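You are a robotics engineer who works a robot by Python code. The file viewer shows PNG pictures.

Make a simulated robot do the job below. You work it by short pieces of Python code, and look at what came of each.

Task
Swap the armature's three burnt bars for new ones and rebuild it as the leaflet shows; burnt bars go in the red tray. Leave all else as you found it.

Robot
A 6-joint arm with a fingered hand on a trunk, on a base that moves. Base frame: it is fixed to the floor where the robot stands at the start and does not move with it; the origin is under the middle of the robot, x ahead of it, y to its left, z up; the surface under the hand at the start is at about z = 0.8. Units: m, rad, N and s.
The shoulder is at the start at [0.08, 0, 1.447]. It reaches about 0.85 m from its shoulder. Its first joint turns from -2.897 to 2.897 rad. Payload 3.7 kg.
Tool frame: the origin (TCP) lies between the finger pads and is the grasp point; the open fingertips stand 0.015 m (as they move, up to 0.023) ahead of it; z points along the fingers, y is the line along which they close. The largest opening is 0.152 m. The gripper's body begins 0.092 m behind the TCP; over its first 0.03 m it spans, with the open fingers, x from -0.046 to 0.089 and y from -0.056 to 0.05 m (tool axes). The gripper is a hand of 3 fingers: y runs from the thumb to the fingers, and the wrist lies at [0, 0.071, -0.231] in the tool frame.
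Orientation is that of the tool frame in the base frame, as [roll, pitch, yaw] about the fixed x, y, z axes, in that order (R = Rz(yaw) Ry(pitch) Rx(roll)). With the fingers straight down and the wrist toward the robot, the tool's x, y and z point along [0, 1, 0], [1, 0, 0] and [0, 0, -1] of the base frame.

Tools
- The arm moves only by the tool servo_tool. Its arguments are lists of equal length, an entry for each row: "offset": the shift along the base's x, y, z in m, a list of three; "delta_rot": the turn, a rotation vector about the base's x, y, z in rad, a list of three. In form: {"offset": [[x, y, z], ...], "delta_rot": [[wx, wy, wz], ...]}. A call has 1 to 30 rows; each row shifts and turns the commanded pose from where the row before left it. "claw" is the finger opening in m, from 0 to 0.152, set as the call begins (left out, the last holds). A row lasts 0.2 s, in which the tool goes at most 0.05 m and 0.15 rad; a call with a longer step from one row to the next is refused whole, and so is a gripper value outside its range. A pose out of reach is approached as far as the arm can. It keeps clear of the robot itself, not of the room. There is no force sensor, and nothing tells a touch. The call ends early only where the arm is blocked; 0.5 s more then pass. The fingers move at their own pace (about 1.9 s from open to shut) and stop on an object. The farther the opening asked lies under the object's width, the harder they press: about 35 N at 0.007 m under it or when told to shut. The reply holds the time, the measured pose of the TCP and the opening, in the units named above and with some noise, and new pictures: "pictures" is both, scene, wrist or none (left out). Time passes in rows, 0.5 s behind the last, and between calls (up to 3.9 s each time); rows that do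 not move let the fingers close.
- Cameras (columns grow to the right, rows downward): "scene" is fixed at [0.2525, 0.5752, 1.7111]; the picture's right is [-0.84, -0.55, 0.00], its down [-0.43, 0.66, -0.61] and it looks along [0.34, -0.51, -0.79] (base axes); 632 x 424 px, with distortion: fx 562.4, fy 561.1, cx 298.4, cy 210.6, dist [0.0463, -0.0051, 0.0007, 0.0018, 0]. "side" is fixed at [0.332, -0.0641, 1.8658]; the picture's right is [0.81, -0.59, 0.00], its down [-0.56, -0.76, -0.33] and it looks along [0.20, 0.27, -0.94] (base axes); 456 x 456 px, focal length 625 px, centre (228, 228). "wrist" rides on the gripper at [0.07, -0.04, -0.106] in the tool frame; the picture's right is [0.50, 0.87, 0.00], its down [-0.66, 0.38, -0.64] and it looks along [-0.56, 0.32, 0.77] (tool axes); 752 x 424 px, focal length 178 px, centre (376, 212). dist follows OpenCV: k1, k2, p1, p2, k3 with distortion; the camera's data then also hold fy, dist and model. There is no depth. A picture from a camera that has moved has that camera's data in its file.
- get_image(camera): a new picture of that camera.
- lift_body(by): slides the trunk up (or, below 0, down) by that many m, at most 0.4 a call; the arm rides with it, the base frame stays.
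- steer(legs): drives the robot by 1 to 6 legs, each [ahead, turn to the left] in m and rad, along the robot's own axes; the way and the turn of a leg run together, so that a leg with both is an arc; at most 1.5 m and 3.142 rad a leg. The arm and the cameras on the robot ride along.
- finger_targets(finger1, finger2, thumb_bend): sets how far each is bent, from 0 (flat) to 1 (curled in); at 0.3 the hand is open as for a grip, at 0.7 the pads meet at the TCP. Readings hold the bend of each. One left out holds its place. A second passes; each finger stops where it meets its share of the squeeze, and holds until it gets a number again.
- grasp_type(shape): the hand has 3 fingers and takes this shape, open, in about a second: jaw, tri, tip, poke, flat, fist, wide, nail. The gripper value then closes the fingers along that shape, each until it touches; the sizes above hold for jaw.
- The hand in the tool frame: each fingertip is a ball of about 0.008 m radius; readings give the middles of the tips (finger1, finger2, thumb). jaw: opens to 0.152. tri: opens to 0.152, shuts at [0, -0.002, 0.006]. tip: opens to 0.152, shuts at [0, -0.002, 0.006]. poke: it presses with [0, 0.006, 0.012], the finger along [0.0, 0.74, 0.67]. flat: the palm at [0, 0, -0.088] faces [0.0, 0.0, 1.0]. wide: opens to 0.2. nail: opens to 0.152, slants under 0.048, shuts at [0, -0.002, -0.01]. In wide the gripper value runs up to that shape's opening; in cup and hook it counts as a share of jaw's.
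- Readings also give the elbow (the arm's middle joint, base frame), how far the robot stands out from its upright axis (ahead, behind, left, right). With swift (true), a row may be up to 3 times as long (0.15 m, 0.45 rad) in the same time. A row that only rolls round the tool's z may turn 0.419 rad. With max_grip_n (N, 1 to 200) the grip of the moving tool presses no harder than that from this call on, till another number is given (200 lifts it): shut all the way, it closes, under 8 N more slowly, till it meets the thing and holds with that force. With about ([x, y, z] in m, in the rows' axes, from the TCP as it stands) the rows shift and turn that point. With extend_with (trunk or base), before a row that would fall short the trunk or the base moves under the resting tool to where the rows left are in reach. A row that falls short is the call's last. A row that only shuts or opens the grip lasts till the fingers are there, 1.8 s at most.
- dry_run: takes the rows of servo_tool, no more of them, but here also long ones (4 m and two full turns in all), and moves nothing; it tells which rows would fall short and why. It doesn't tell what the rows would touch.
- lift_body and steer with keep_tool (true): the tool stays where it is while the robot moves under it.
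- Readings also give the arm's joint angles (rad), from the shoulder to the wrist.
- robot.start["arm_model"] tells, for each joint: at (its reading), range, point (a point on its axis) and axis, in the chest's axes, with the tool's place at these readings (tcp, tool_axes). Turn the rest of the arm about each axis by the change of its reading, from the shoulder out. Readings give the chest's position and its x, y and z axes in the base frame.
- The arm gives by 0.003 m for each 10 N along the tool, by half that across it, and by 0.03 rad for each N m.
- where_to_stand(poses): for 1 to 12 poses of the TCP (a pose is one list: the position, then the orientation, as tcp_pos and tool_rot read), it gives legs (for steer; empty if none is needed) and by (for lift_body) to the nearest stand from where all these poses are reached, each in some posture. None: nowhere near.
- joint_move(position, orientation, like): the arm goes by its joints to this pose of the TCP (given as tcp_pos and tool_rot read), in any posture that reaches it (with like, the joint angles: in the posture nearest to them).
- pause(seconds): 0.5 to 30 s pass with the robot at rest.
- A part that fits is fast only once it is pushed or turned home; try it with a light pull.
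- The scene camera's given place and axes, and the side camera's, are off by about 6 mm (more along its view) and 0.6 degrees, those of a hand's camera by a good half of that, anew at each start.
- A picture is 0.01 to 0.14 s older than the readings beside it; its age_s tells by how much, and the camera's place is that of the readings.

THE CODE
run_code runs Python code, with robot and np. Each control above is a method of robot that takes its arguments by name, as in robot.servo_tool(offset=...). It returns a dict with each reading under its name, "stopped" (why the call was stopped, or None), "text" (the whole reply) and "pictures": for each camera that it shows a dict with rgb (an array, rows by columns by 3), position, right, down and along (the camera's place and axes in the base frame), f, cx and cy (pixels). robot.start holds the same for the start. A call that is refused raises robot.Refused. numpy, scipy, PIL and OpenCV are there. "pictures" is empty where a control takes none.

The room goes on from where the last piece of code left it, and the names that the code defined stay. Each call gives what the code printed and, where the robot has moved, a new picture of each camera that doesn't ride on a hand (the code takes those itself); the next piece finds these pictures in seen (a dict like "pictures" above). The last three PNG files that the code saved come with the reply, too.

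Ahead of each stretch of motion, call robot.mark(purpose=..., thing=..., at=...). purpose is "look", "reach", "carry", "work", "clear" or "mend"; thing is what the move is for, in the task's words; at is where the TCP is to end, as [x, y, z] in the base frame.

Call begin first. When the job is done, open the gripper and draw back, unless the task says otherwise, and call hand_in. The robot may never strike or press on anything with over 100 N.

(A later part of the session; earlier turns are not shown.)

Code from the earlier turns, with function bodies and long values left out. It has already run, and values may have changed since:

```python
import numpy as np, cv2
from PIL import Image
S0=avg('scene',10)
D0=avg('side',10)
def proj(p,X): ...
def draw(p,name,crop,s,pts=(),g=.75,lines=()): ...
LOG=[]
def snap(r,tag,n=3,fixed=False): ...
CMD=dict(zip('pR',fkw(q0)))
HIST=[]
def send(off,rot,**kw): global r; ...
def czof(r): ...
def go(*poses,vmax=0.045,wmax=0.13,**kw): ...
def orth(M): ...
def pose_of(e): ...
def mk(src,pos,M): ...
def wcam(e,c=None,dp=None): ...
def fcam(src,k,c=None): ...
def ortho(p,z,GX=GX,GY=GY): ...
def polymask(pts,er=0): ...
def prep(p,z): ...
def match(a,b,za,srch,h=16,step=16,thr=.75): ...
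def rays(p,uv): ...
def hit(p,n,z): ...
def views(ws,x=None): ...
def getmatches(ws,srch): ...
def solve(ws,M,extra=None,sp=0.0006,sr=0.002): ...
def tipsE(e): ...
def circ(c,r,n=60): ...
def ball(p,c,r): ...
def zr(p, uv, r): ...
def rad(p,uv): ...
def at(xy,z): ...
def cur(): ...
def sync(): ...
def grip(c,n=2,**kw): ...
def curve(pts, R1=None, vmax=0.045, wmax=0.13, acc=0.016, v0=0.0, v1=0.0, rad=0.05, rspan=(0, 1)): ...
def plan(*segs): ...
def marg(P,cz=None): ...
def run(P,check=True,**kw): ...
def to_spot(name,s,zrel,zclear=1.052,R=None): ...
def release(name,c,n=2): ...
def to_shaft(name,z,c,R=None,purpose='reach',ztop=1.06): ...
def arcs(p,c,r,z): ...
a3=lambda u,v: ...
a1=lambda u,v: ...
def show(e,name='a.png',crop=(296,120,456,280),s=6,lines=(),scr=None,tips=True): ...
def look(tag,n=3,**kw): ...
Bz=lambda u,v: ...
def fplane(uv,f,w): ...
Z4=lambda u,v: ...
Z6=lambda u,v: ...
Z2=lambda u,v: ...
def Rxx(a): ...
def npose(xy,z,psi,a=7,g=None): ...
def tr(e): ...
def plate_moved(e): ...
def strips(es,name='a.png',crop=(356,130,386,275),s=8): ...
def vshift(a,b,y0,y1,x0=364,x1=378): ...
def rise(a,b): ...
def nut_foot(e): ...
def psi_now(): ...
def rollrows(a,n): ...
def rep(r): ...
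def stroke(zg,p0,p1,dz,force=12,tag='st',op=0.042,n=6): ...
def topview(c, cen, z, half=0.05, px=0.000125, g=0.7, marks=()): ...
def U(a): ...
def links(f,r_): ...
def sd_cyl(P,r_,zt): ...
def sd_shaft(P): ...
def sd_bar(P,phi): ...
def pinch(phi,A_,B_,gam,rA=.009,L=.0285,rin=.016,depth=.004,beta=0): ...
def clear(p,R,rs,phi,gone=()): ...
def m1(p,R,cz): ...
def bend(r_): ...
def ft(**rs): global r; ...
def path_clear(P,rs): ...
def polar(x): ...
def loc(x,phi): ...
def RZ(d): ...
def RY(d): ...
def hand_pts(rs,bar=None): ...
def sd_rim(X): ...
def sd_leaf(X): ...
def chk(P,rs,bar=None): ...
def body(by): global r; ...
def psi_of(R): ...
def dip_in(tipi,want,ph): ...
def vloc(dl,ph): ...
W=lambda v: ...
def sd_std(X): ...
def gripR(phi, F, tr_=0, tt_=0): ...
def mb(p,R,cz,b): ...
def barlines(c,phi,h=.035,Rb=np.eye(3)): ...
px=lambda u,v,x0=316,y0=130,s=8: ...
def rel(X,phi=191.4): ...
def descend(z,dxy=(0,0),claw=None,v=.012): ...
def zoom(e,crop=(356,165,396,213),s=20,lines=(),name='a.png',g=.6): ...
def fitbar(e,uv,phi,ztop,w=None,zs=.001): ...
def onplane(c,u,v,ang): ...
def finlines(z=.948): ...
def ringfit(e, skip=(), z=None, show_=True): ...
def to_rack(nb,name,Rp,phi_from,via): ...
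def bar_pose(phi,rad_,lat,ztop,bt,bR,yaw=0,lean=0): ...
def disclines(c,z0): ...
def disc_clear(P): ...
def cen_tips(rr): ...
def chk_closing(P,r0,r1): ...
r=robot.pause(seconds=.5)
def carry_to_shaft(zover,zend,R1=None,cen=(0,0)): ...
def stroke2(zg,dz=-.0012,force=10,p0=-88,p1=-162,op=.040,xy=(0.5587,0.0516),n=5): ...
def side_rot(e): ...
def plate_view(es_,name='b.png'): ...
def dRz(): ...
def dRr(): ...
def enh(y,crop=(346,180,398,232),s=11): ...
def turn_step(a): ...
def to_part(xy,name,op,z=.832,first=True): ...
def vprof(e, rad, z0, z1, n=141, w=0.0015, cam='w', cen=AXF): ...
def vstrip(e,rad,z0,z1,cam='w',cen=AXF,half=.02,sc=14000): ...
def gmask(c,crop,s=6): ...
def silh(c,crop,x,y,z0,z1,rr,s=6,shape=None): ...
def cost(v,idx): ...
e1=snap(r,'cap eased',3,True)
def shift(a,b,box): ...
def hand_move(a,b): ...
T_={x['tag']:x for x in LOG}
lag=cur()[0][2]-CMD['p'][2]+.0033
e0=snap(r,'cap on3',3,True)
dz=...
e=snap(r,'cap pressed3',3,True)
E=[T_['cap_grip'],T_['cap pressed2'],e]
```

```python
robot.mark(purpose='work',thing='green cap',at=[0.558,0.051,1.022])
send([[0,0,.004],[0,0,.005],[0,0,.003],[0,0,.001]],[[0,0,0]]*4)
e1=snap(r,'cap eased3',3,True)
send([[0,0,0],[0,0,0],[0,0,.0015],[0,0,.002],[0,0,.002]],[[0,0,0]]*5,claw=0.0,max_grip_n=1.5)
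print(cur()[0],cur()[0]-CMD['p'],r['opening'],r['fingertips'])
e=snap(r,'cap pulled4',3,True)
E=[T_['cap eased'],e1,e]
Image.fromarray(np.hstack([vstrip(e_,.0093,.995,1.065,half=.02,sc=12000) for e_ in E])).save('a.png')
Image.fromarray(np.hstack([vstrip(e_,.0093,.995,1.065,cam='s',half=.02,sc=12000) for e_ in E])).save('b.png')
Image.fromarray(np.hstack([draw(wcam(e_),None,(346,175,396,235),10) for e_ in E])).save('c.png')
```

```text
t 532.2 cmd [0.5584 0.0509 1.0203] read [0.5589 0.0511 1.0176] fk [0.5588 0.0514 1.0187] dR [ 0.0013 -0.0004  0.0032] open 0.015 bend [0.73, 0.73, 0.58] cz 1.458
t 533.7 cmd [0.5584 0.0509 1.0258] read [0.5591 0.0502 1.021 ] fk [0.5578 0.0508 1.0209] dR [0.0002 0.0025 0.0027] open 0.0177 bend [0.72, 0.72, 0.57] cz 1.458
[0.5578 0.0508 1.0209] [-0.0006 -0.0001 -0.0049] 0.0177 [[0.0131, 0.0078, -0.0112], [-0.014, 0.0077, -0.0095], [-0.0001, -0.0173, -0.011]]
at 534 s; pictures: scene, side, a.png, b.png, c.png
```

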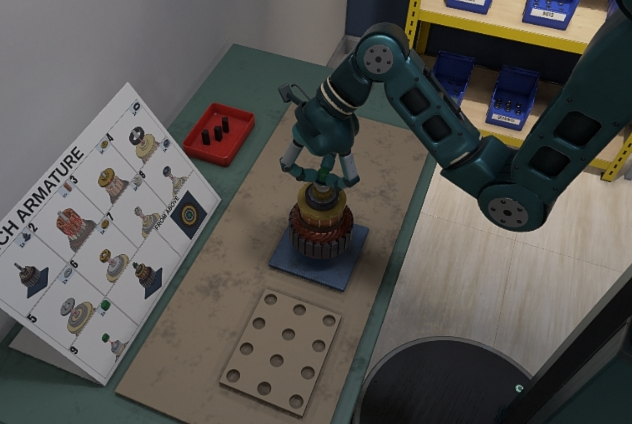

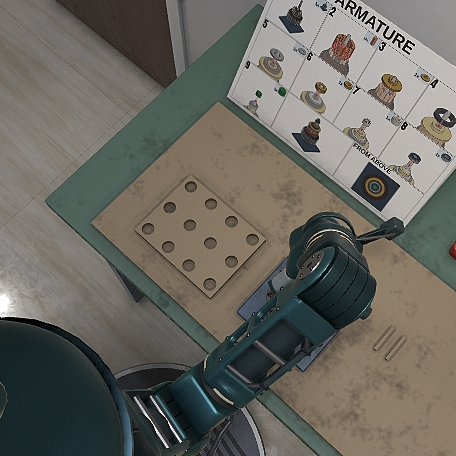

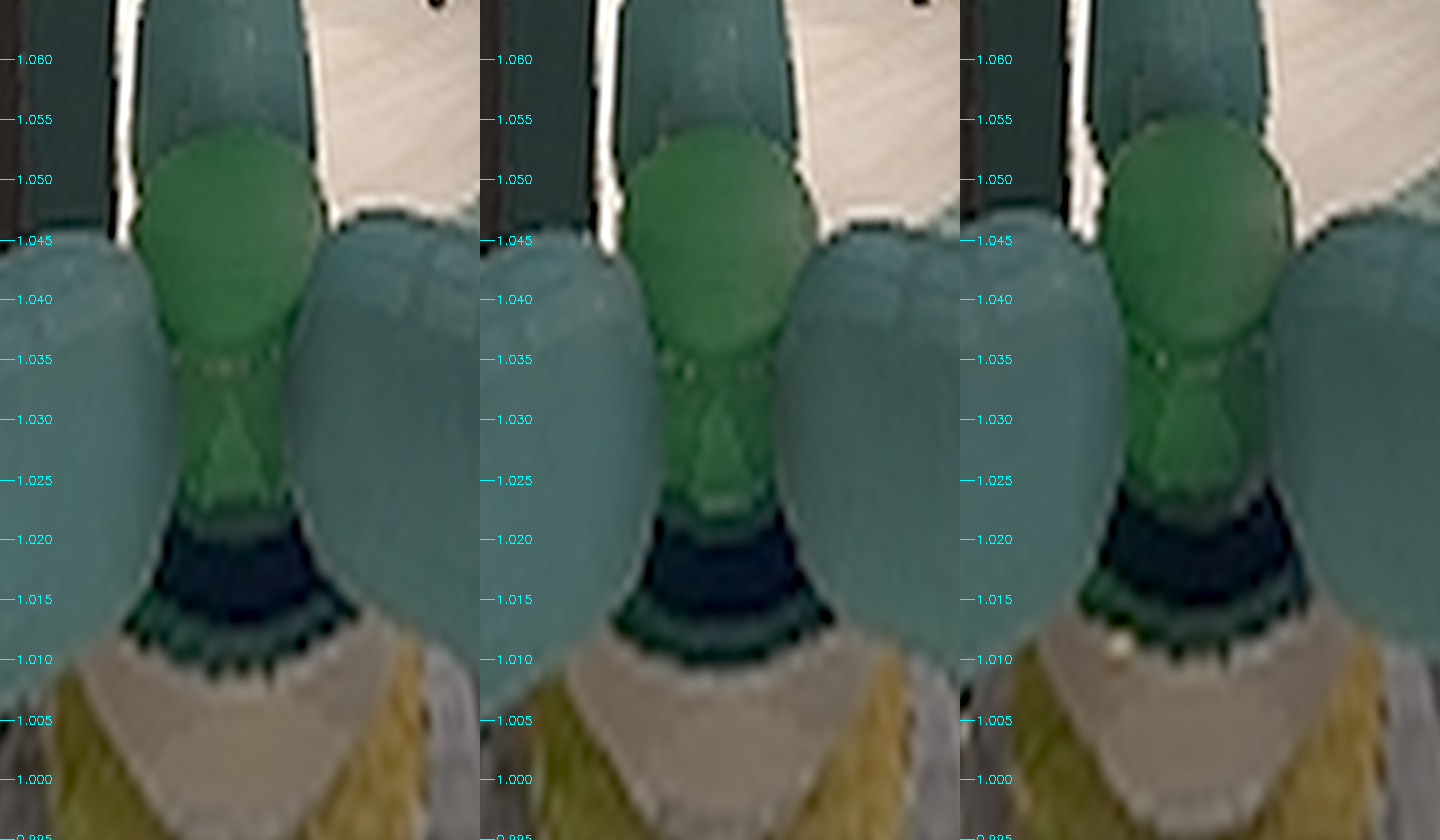

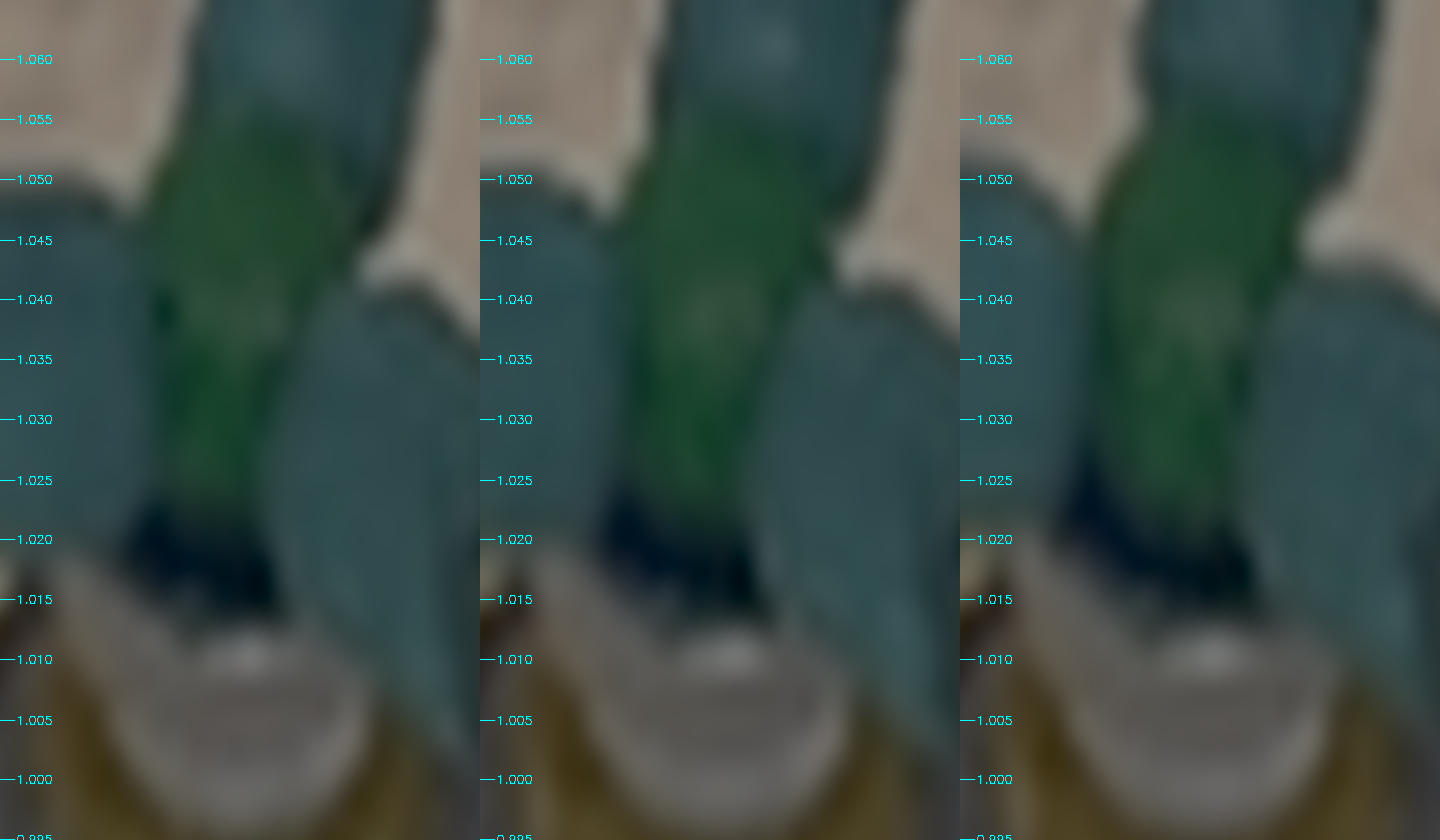

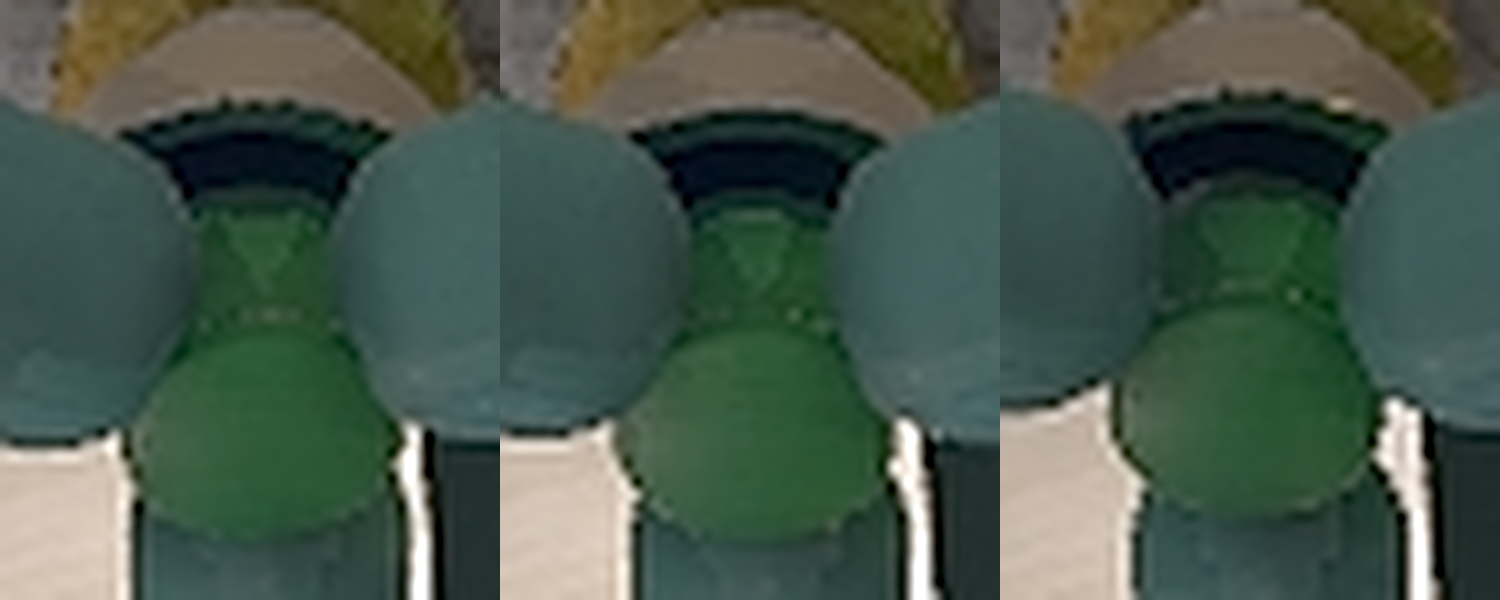

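```python
T_={x['tag']:x for x in LOG}
ref=T_['cap pulled3']  # free, cmd z 1.0278
for t,cz_ in [('cap pulled2',1.0248),('cap pulled4',1.0258),('cap pulled',1.0233),('cap on',1.0255),('cap on3',1.0238),('cap eased',1.0208),('cap eased3',1.0203),('cap pressed',1.017),('cap pressed2',1.0128)]:
    m_=hand_move(ref,T_[t]);print(t,'cmd',round(1e3*(cz_-1.0278),1),m_[:2])
A_=T_['bear_rel'];Bs=[T_[t] for t in('bearing pre','bearing low','bearing gripped')]
def mean_img(es,k): return np.mean([x[k].get('f32',x[k]['rgb']).astype(np.float32) for x in es],0)
rows=[]
for k,box in (('d',(298,265,328,295)),('s',(308,168,338,198))):
    a=mean_img([A_],k);b=mean_img(Bs,k);x0,y0,x1,y1=box
    up=lambda im:cv2.resize(im[y0:y1,x0:x1],None,fx=15,fy=15,interpolation=cv2.INTER_LANCZOS4)
    rows.append(np.hstack([up(a),up(b),128+2.5*(up(b)-up(a))]))
Image.fromarray(np.clip(np.vstack(rows),0,255).astype(np.uint8)).save('a.png')
```

```text
cap pulled2 cmd -3.0 (array([ 0.15,  0.26, -3.03]), array([-0.2,  0.3, -3. ]))
cap pulled4 cmd -2.0 (array([ 0.08, -0.12, -3.83]), array([-0.8, -0.3, -3.8]))
cap pulled cmd -4.5 (array([-0.53,  0.27, -5.37]), array([-0.7,  0. , -4.9]))
cap on cmd -2.3 (array([-0.76, -0.03, -2.74]), array([-1.5, -0.1, -2.7]))
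cap on3 cmd -4.0 (array([-0.21,  0.17, -4.08]), array([-0.3,  0.1, -3.7]))
cap eased cmd -7.0 (array([-0.55,  0.8 , -7.29]), array([-0.8,  0.3, -6.8]))
cap eased3 cmd -7.5 (array([-0.14,  0.25, -6.49]), array([ 0.1,  0.3, -6. ]))
cap pressed cmd -10.8 (array([-1.01,  0.26, -7.37]), array([ 0.5,  0.9, -7.4]))
cap pressed2 cmd -15.0 (array([-1.56,  0.4 , -8.38]), array([ 0.2,  0.6, -9.2]))
at 534 s; pictures: a.png
```

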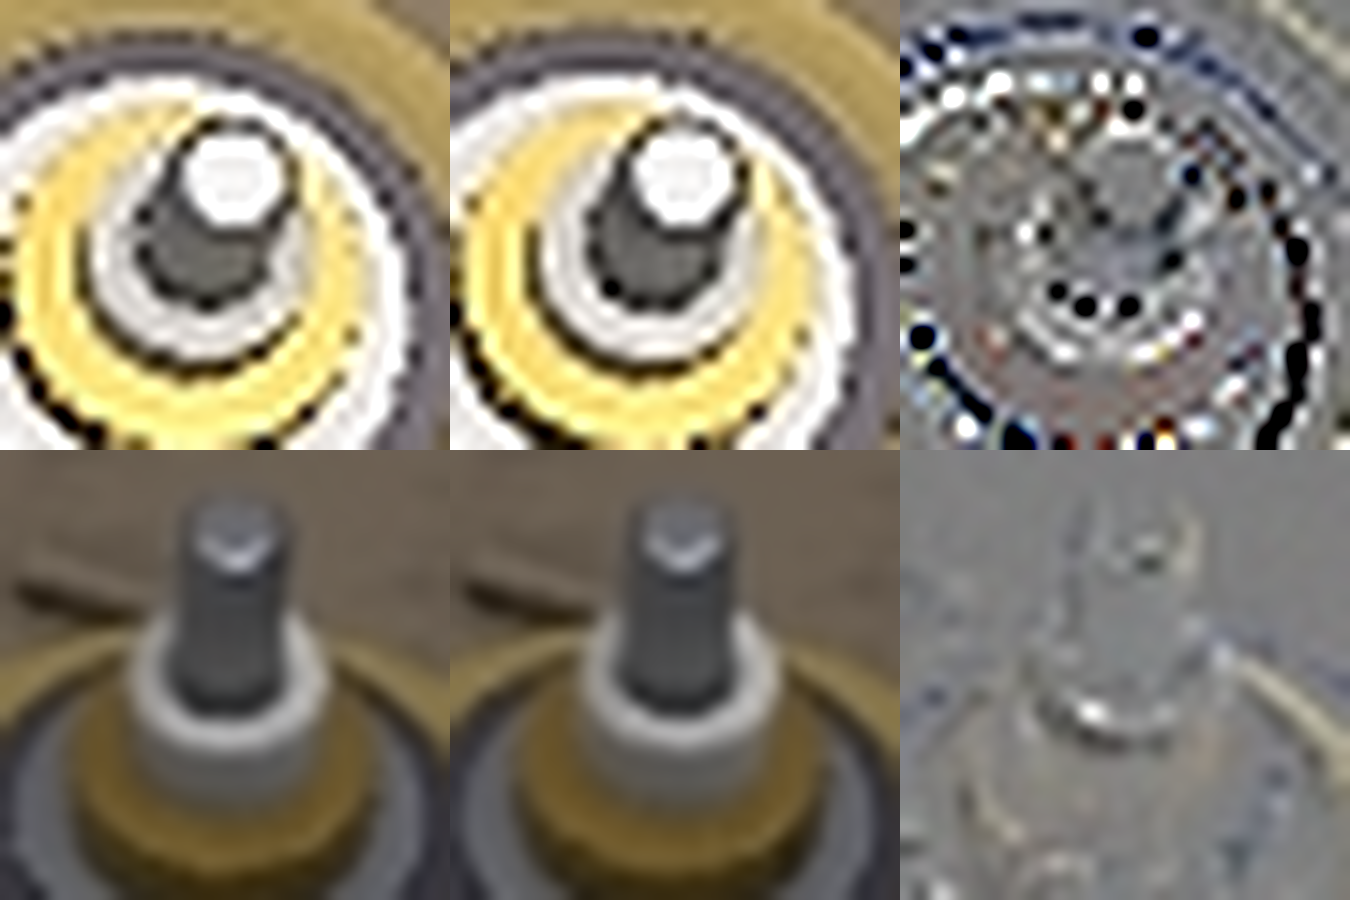

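```python
ds=[x for x in LOG if x['tag'] in('bear_rel','bearing pre','bearing low','bearing gripped','cap pre','cap gripped','spacer gripped','sp_rel','cap_rel','cap_low')]
im=mean_img(ds,'d');ims=mean_img(ds,'s')
def cr(im,c,h=26,s=9,ang=0):
    Mx=cv2.getRotationMatrix2D(c,ang,s);Mx[:,2]+=np.array([h*s,h*s])-c
    return cv2.warpAffine(im,Mx,(2*h*s,2*h*s),flags=cv2.INTER_LANCZOS4)
t1=np.hstack([cr(im,c_,ang=33,h=24,s=8) for c_ in[(273,62),(316,95),(362,132),(412,166)]])
t2=np.hstack([cr(im,(257,100),ang=33,h=24,s=8)]+[cr(ims,c_,ang=-25,h=24,s=8)*1.25 for c_ in[(146,222),(176,180),(114,346)]])
Image.fromarray(np.clip(np.vstack([t1,t2]),0,255).astype(np.uint8)).save('a.png')
```

```text
at 534 s; pictures: a.png
```

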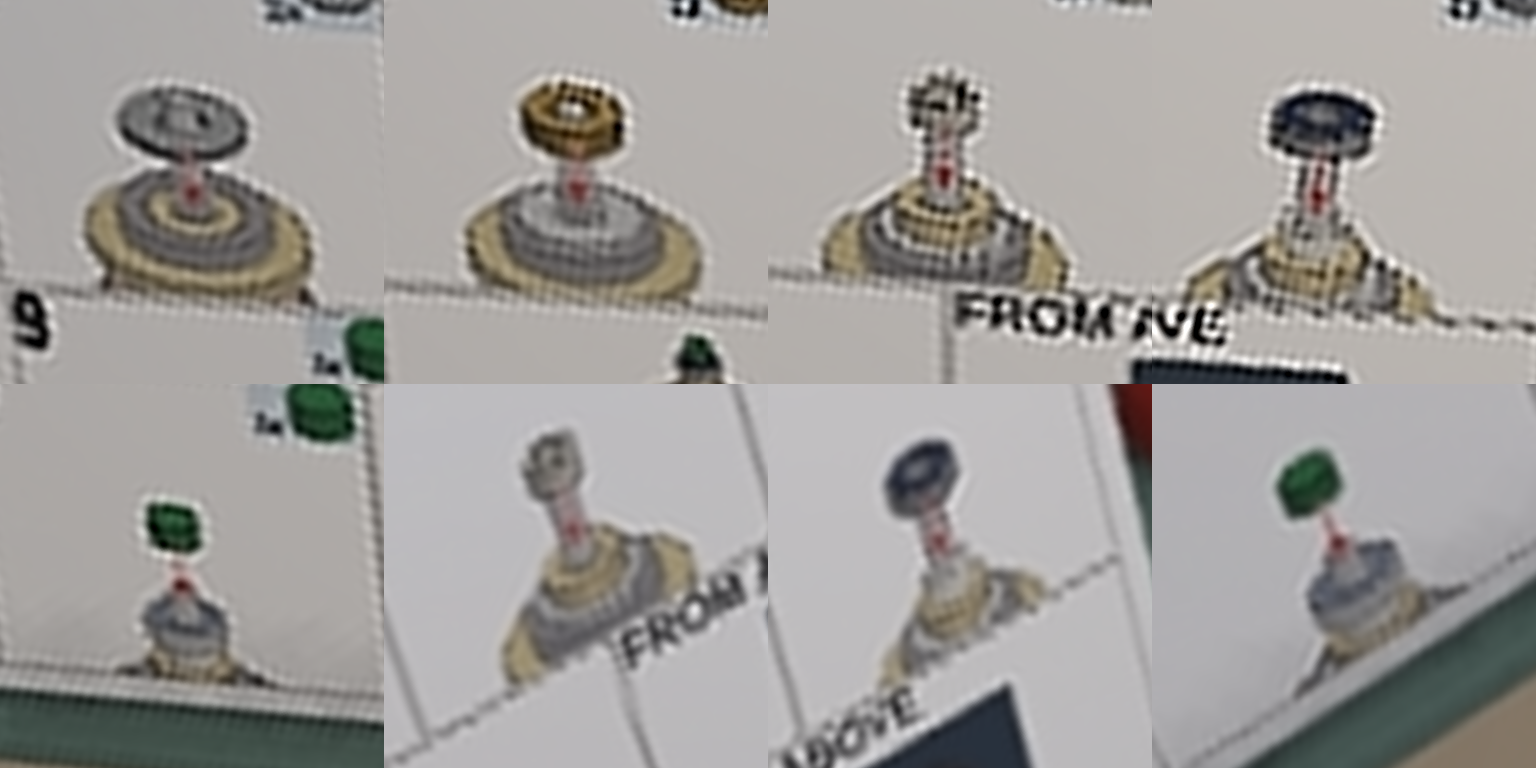

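```python
c0=CMD['p'].copy()
P=plan(dict(pts=[at(c0,1.072),(0.555,-0.17,1.065)],rad=.03,acc=.012))
print(marg(P),[np.round(p_,3).tolist() for p_,_ in P])
assert min(marg(P))>.03
robot.mark(purpose='clear',thing='green cap',at=[0.555,-0.17,1.062])
grip(.04,1,max_grip_n=20)
run(P,claw=.10)
e=snap(r,'final',5,True)
Image.fromarray(np.hstack([draw(fcam(S0,'s'),None,(265,155,380,300),6),draw(fcam(e['s'],'s'),None,(265,155,380,300),6)])).save('a.png')
Image.fromarray(np.hstack([vstrip(e_,.0093,.97,1.065,cam='s',half=.03,sc=9000) for e_ in (dict(s=S0),e)])).save('b.png')
Image.fromarray(np.vstack([np.hstack([draw(fcam(D0,'d'),None,(120,160,440,380),2.5),draw(fcam(e['d'],'d'),None,(120,160,440,380),2.5)]),np.hstack([draw(fcam(S0,'s'),None,(170,90,270,175),8),draw(fcam(e['s'],'s'),None,(170,90,270,175),8)])])).save('c.png')
```

```text
[0.28, 0.22, 0.13, 0.08, 0.03, -0.01, -0.04, -0.06, -0.07, -0.07] [[0.558, 0.051, 1.032], [0.558, 0.051, 1.049], [0.558, 0.037, 1.069], [0.558, -0.0, 1.07], [0.557, -0.042, 1.069], [0.556, -0.083, 1.068], [0.556, -0.12, 1.067], [0.555, -0.147, 1.066], [0.555, -0.163, 1.065], [0.555, -0.17, 1.065]]
Traceback (most recent call last):
  File "code210", line 4, in <module>
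    assert min(marg(P))>.03
           ^^^^^^^^^^^^^^^^
AssertionError
at 534 s; pictures: none, as the robot has not moved
```

```python
P=plan(dict(pts=[at(c0,1.072),(0.565,-0.06,1.052),(0.57,-0.17,1.01)],rad=.03,acc=.012))
print(marg(P),[np.round(p_,3).tolist() for p_,_ in P])
assert min(marg(P))>.03
robot.mark(purpose='clear',thing='green cap',at=[0.57,-0.17,1.007])
grip(.04,1,max_grip_n=20)
run(P,claw=.10)
e=snap(r,'final',5,True)
Image.fromarray(np.hstack([draw(fcam(S0,'s'),None,(265,155,380,300),6),draw(fcam(e['s'],'s'),None,(265,155,380,300),6)])).save('a.png')
Image.fromarray(np.hstack([vstrip(e_,.0093,.97,1.065,cam='s',half=.03,sc=9000) for e_ in (dict(s=S0),e)])).save('b.png')
Image.fromarray(np.vstack([np.hstack([draw(fcam(D0,'d'),None,(120,160,440,380),2.5),draw(fcam(e['d'],'d'),None,(120,160,440,380),2.5)]),np.hstack([draw(fcam(S0,'s'),None,(170,90,270,175),8),draw(fcam(e['s'],'s'),None,(170,90,270,175),8)])])).save('c.png')
```

```text
[0.28, 0.22, 0.13, 0.11, 0.09, 0.08, 0.09, 0.09, 0.1, 0.1] [[0.558, 0.051, 1.033], [0.558, 0.051, 1.05], [0.559, 0.034, 1.068], [0.562, -0.004, 1.062], [0.564, -0.045, 1.054], [0.566, -0.086, 1.042], [0.568, -0.122, 1.028], [0.569, -0.148, 1.019], [0.57, -0.164, 1.012], [0.57, -0.17, 1.01]]
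t 535.2 cmd [0.5584 0.0509 1.0258] read [0.5592 0.0503 1.0231] fk [0.5582 0.0508 1.0217] dR [0.0005 0.0022 0.0019] open 0.0382 bend [0.65, 0.64, 0.51] cz 1.458
t 537.8 cmd [ 0.57 -0.17  1.01] read [ 0.5713 -0.1709  1.0095] fk [ 0.5705 -0.1705  1.0088] dR [0.0012 0.0028 0.0021] open 0.0986 bend [0.44, 0.44, 0.45] cz 1.458
at 538 s; pictures: scene, side, a.png, b.png, c.png
```

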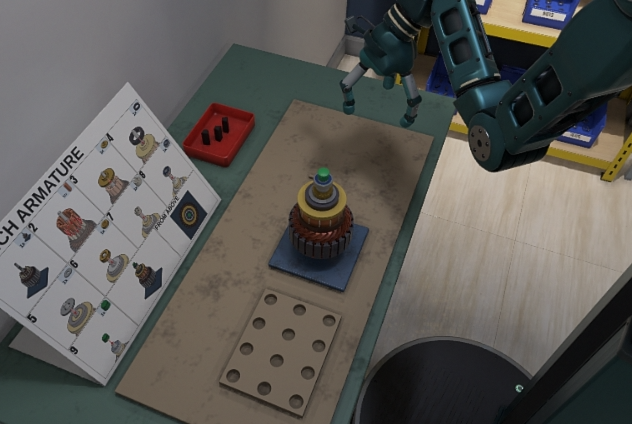

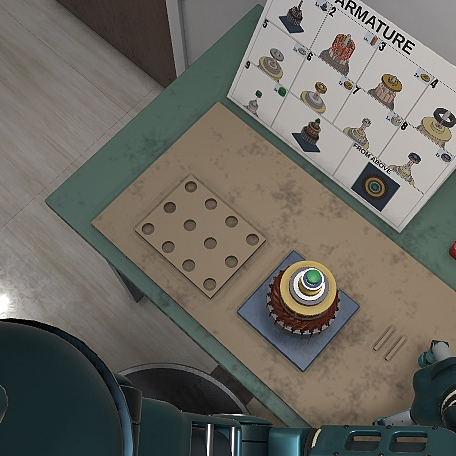

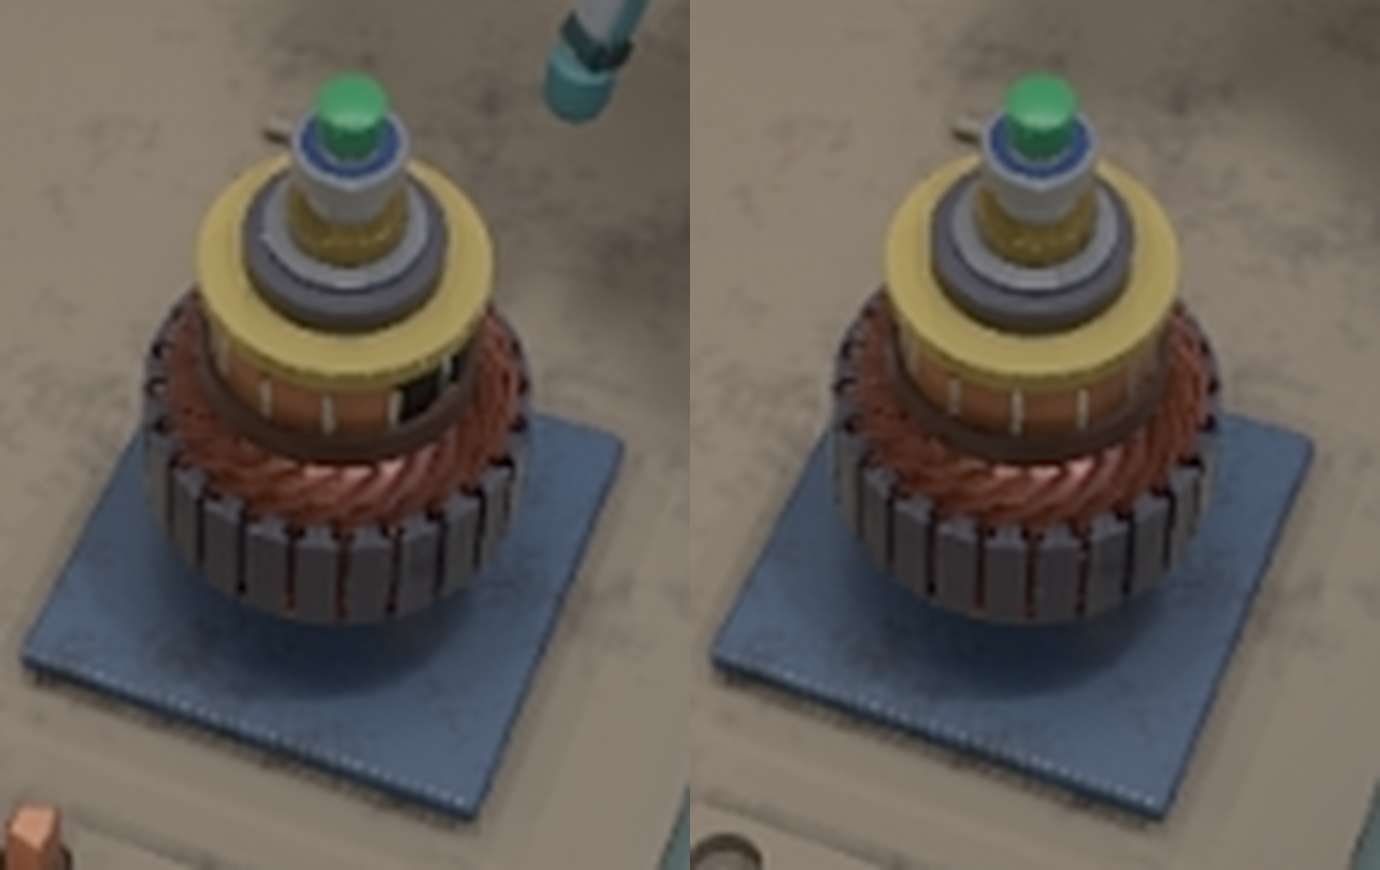

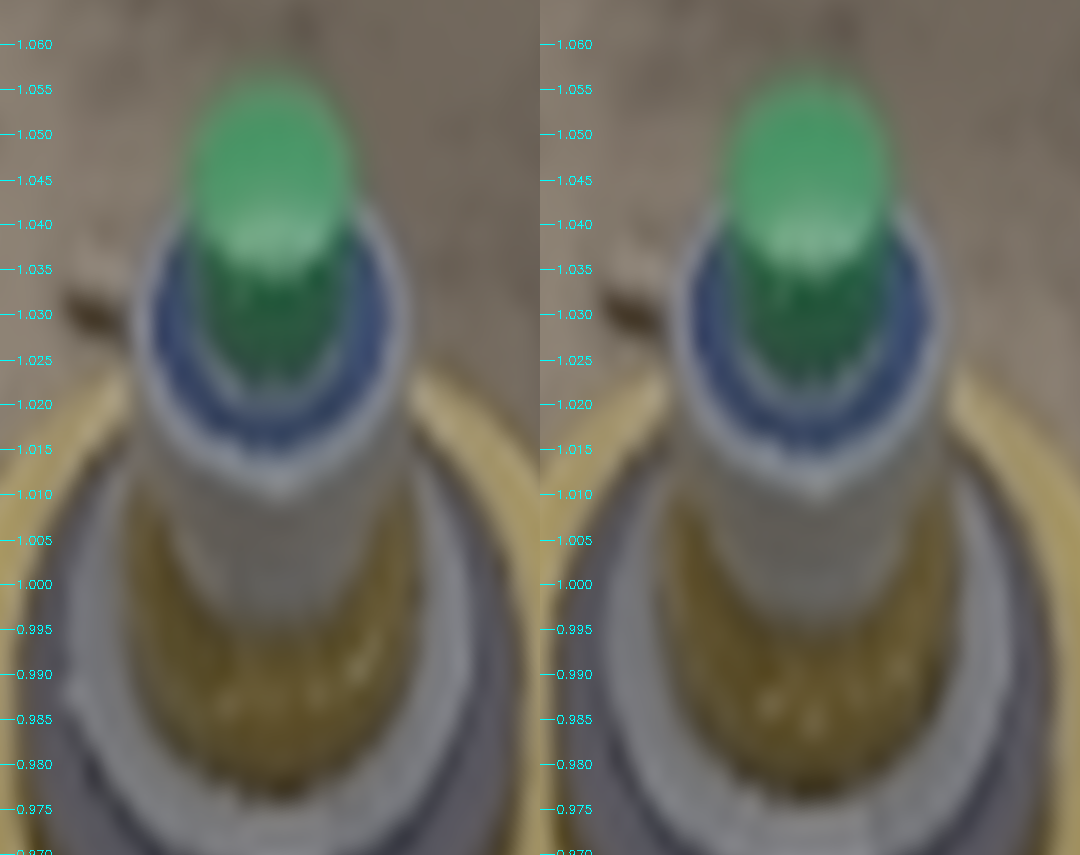

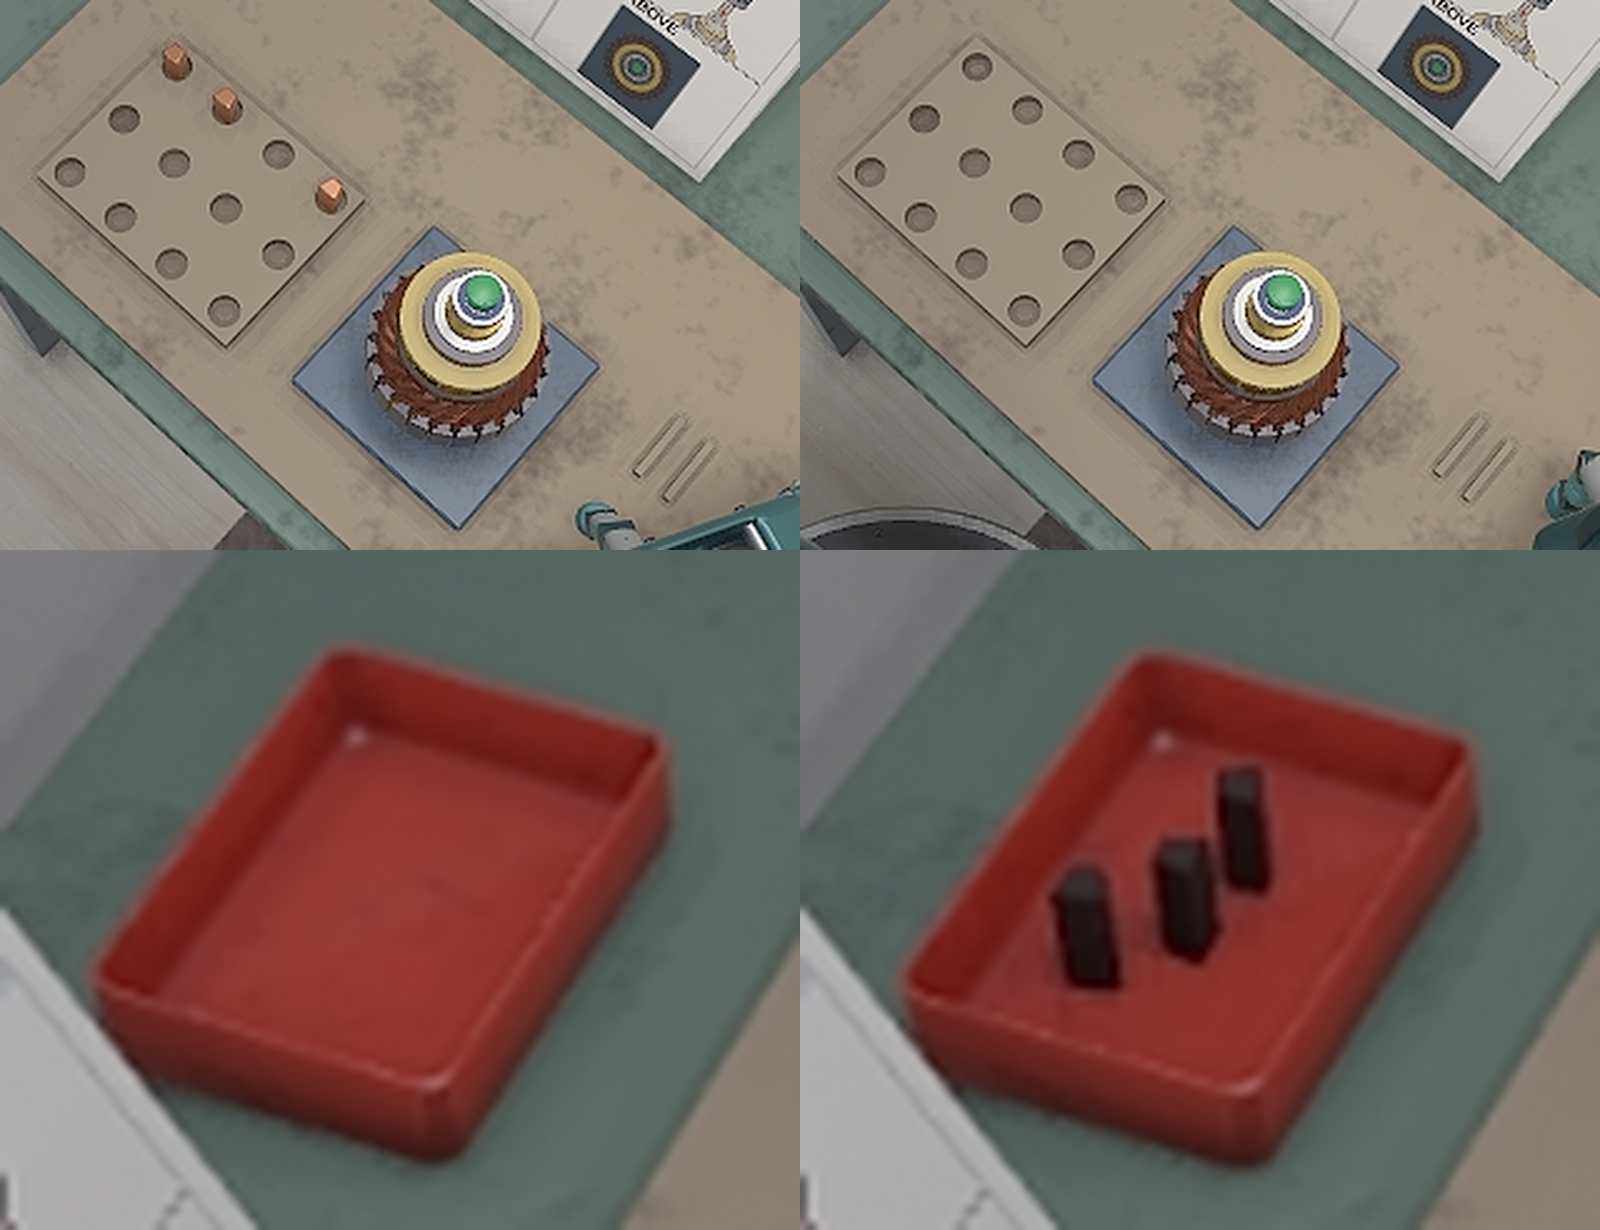

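Request:
hand_in()

```text
Handed in.
```

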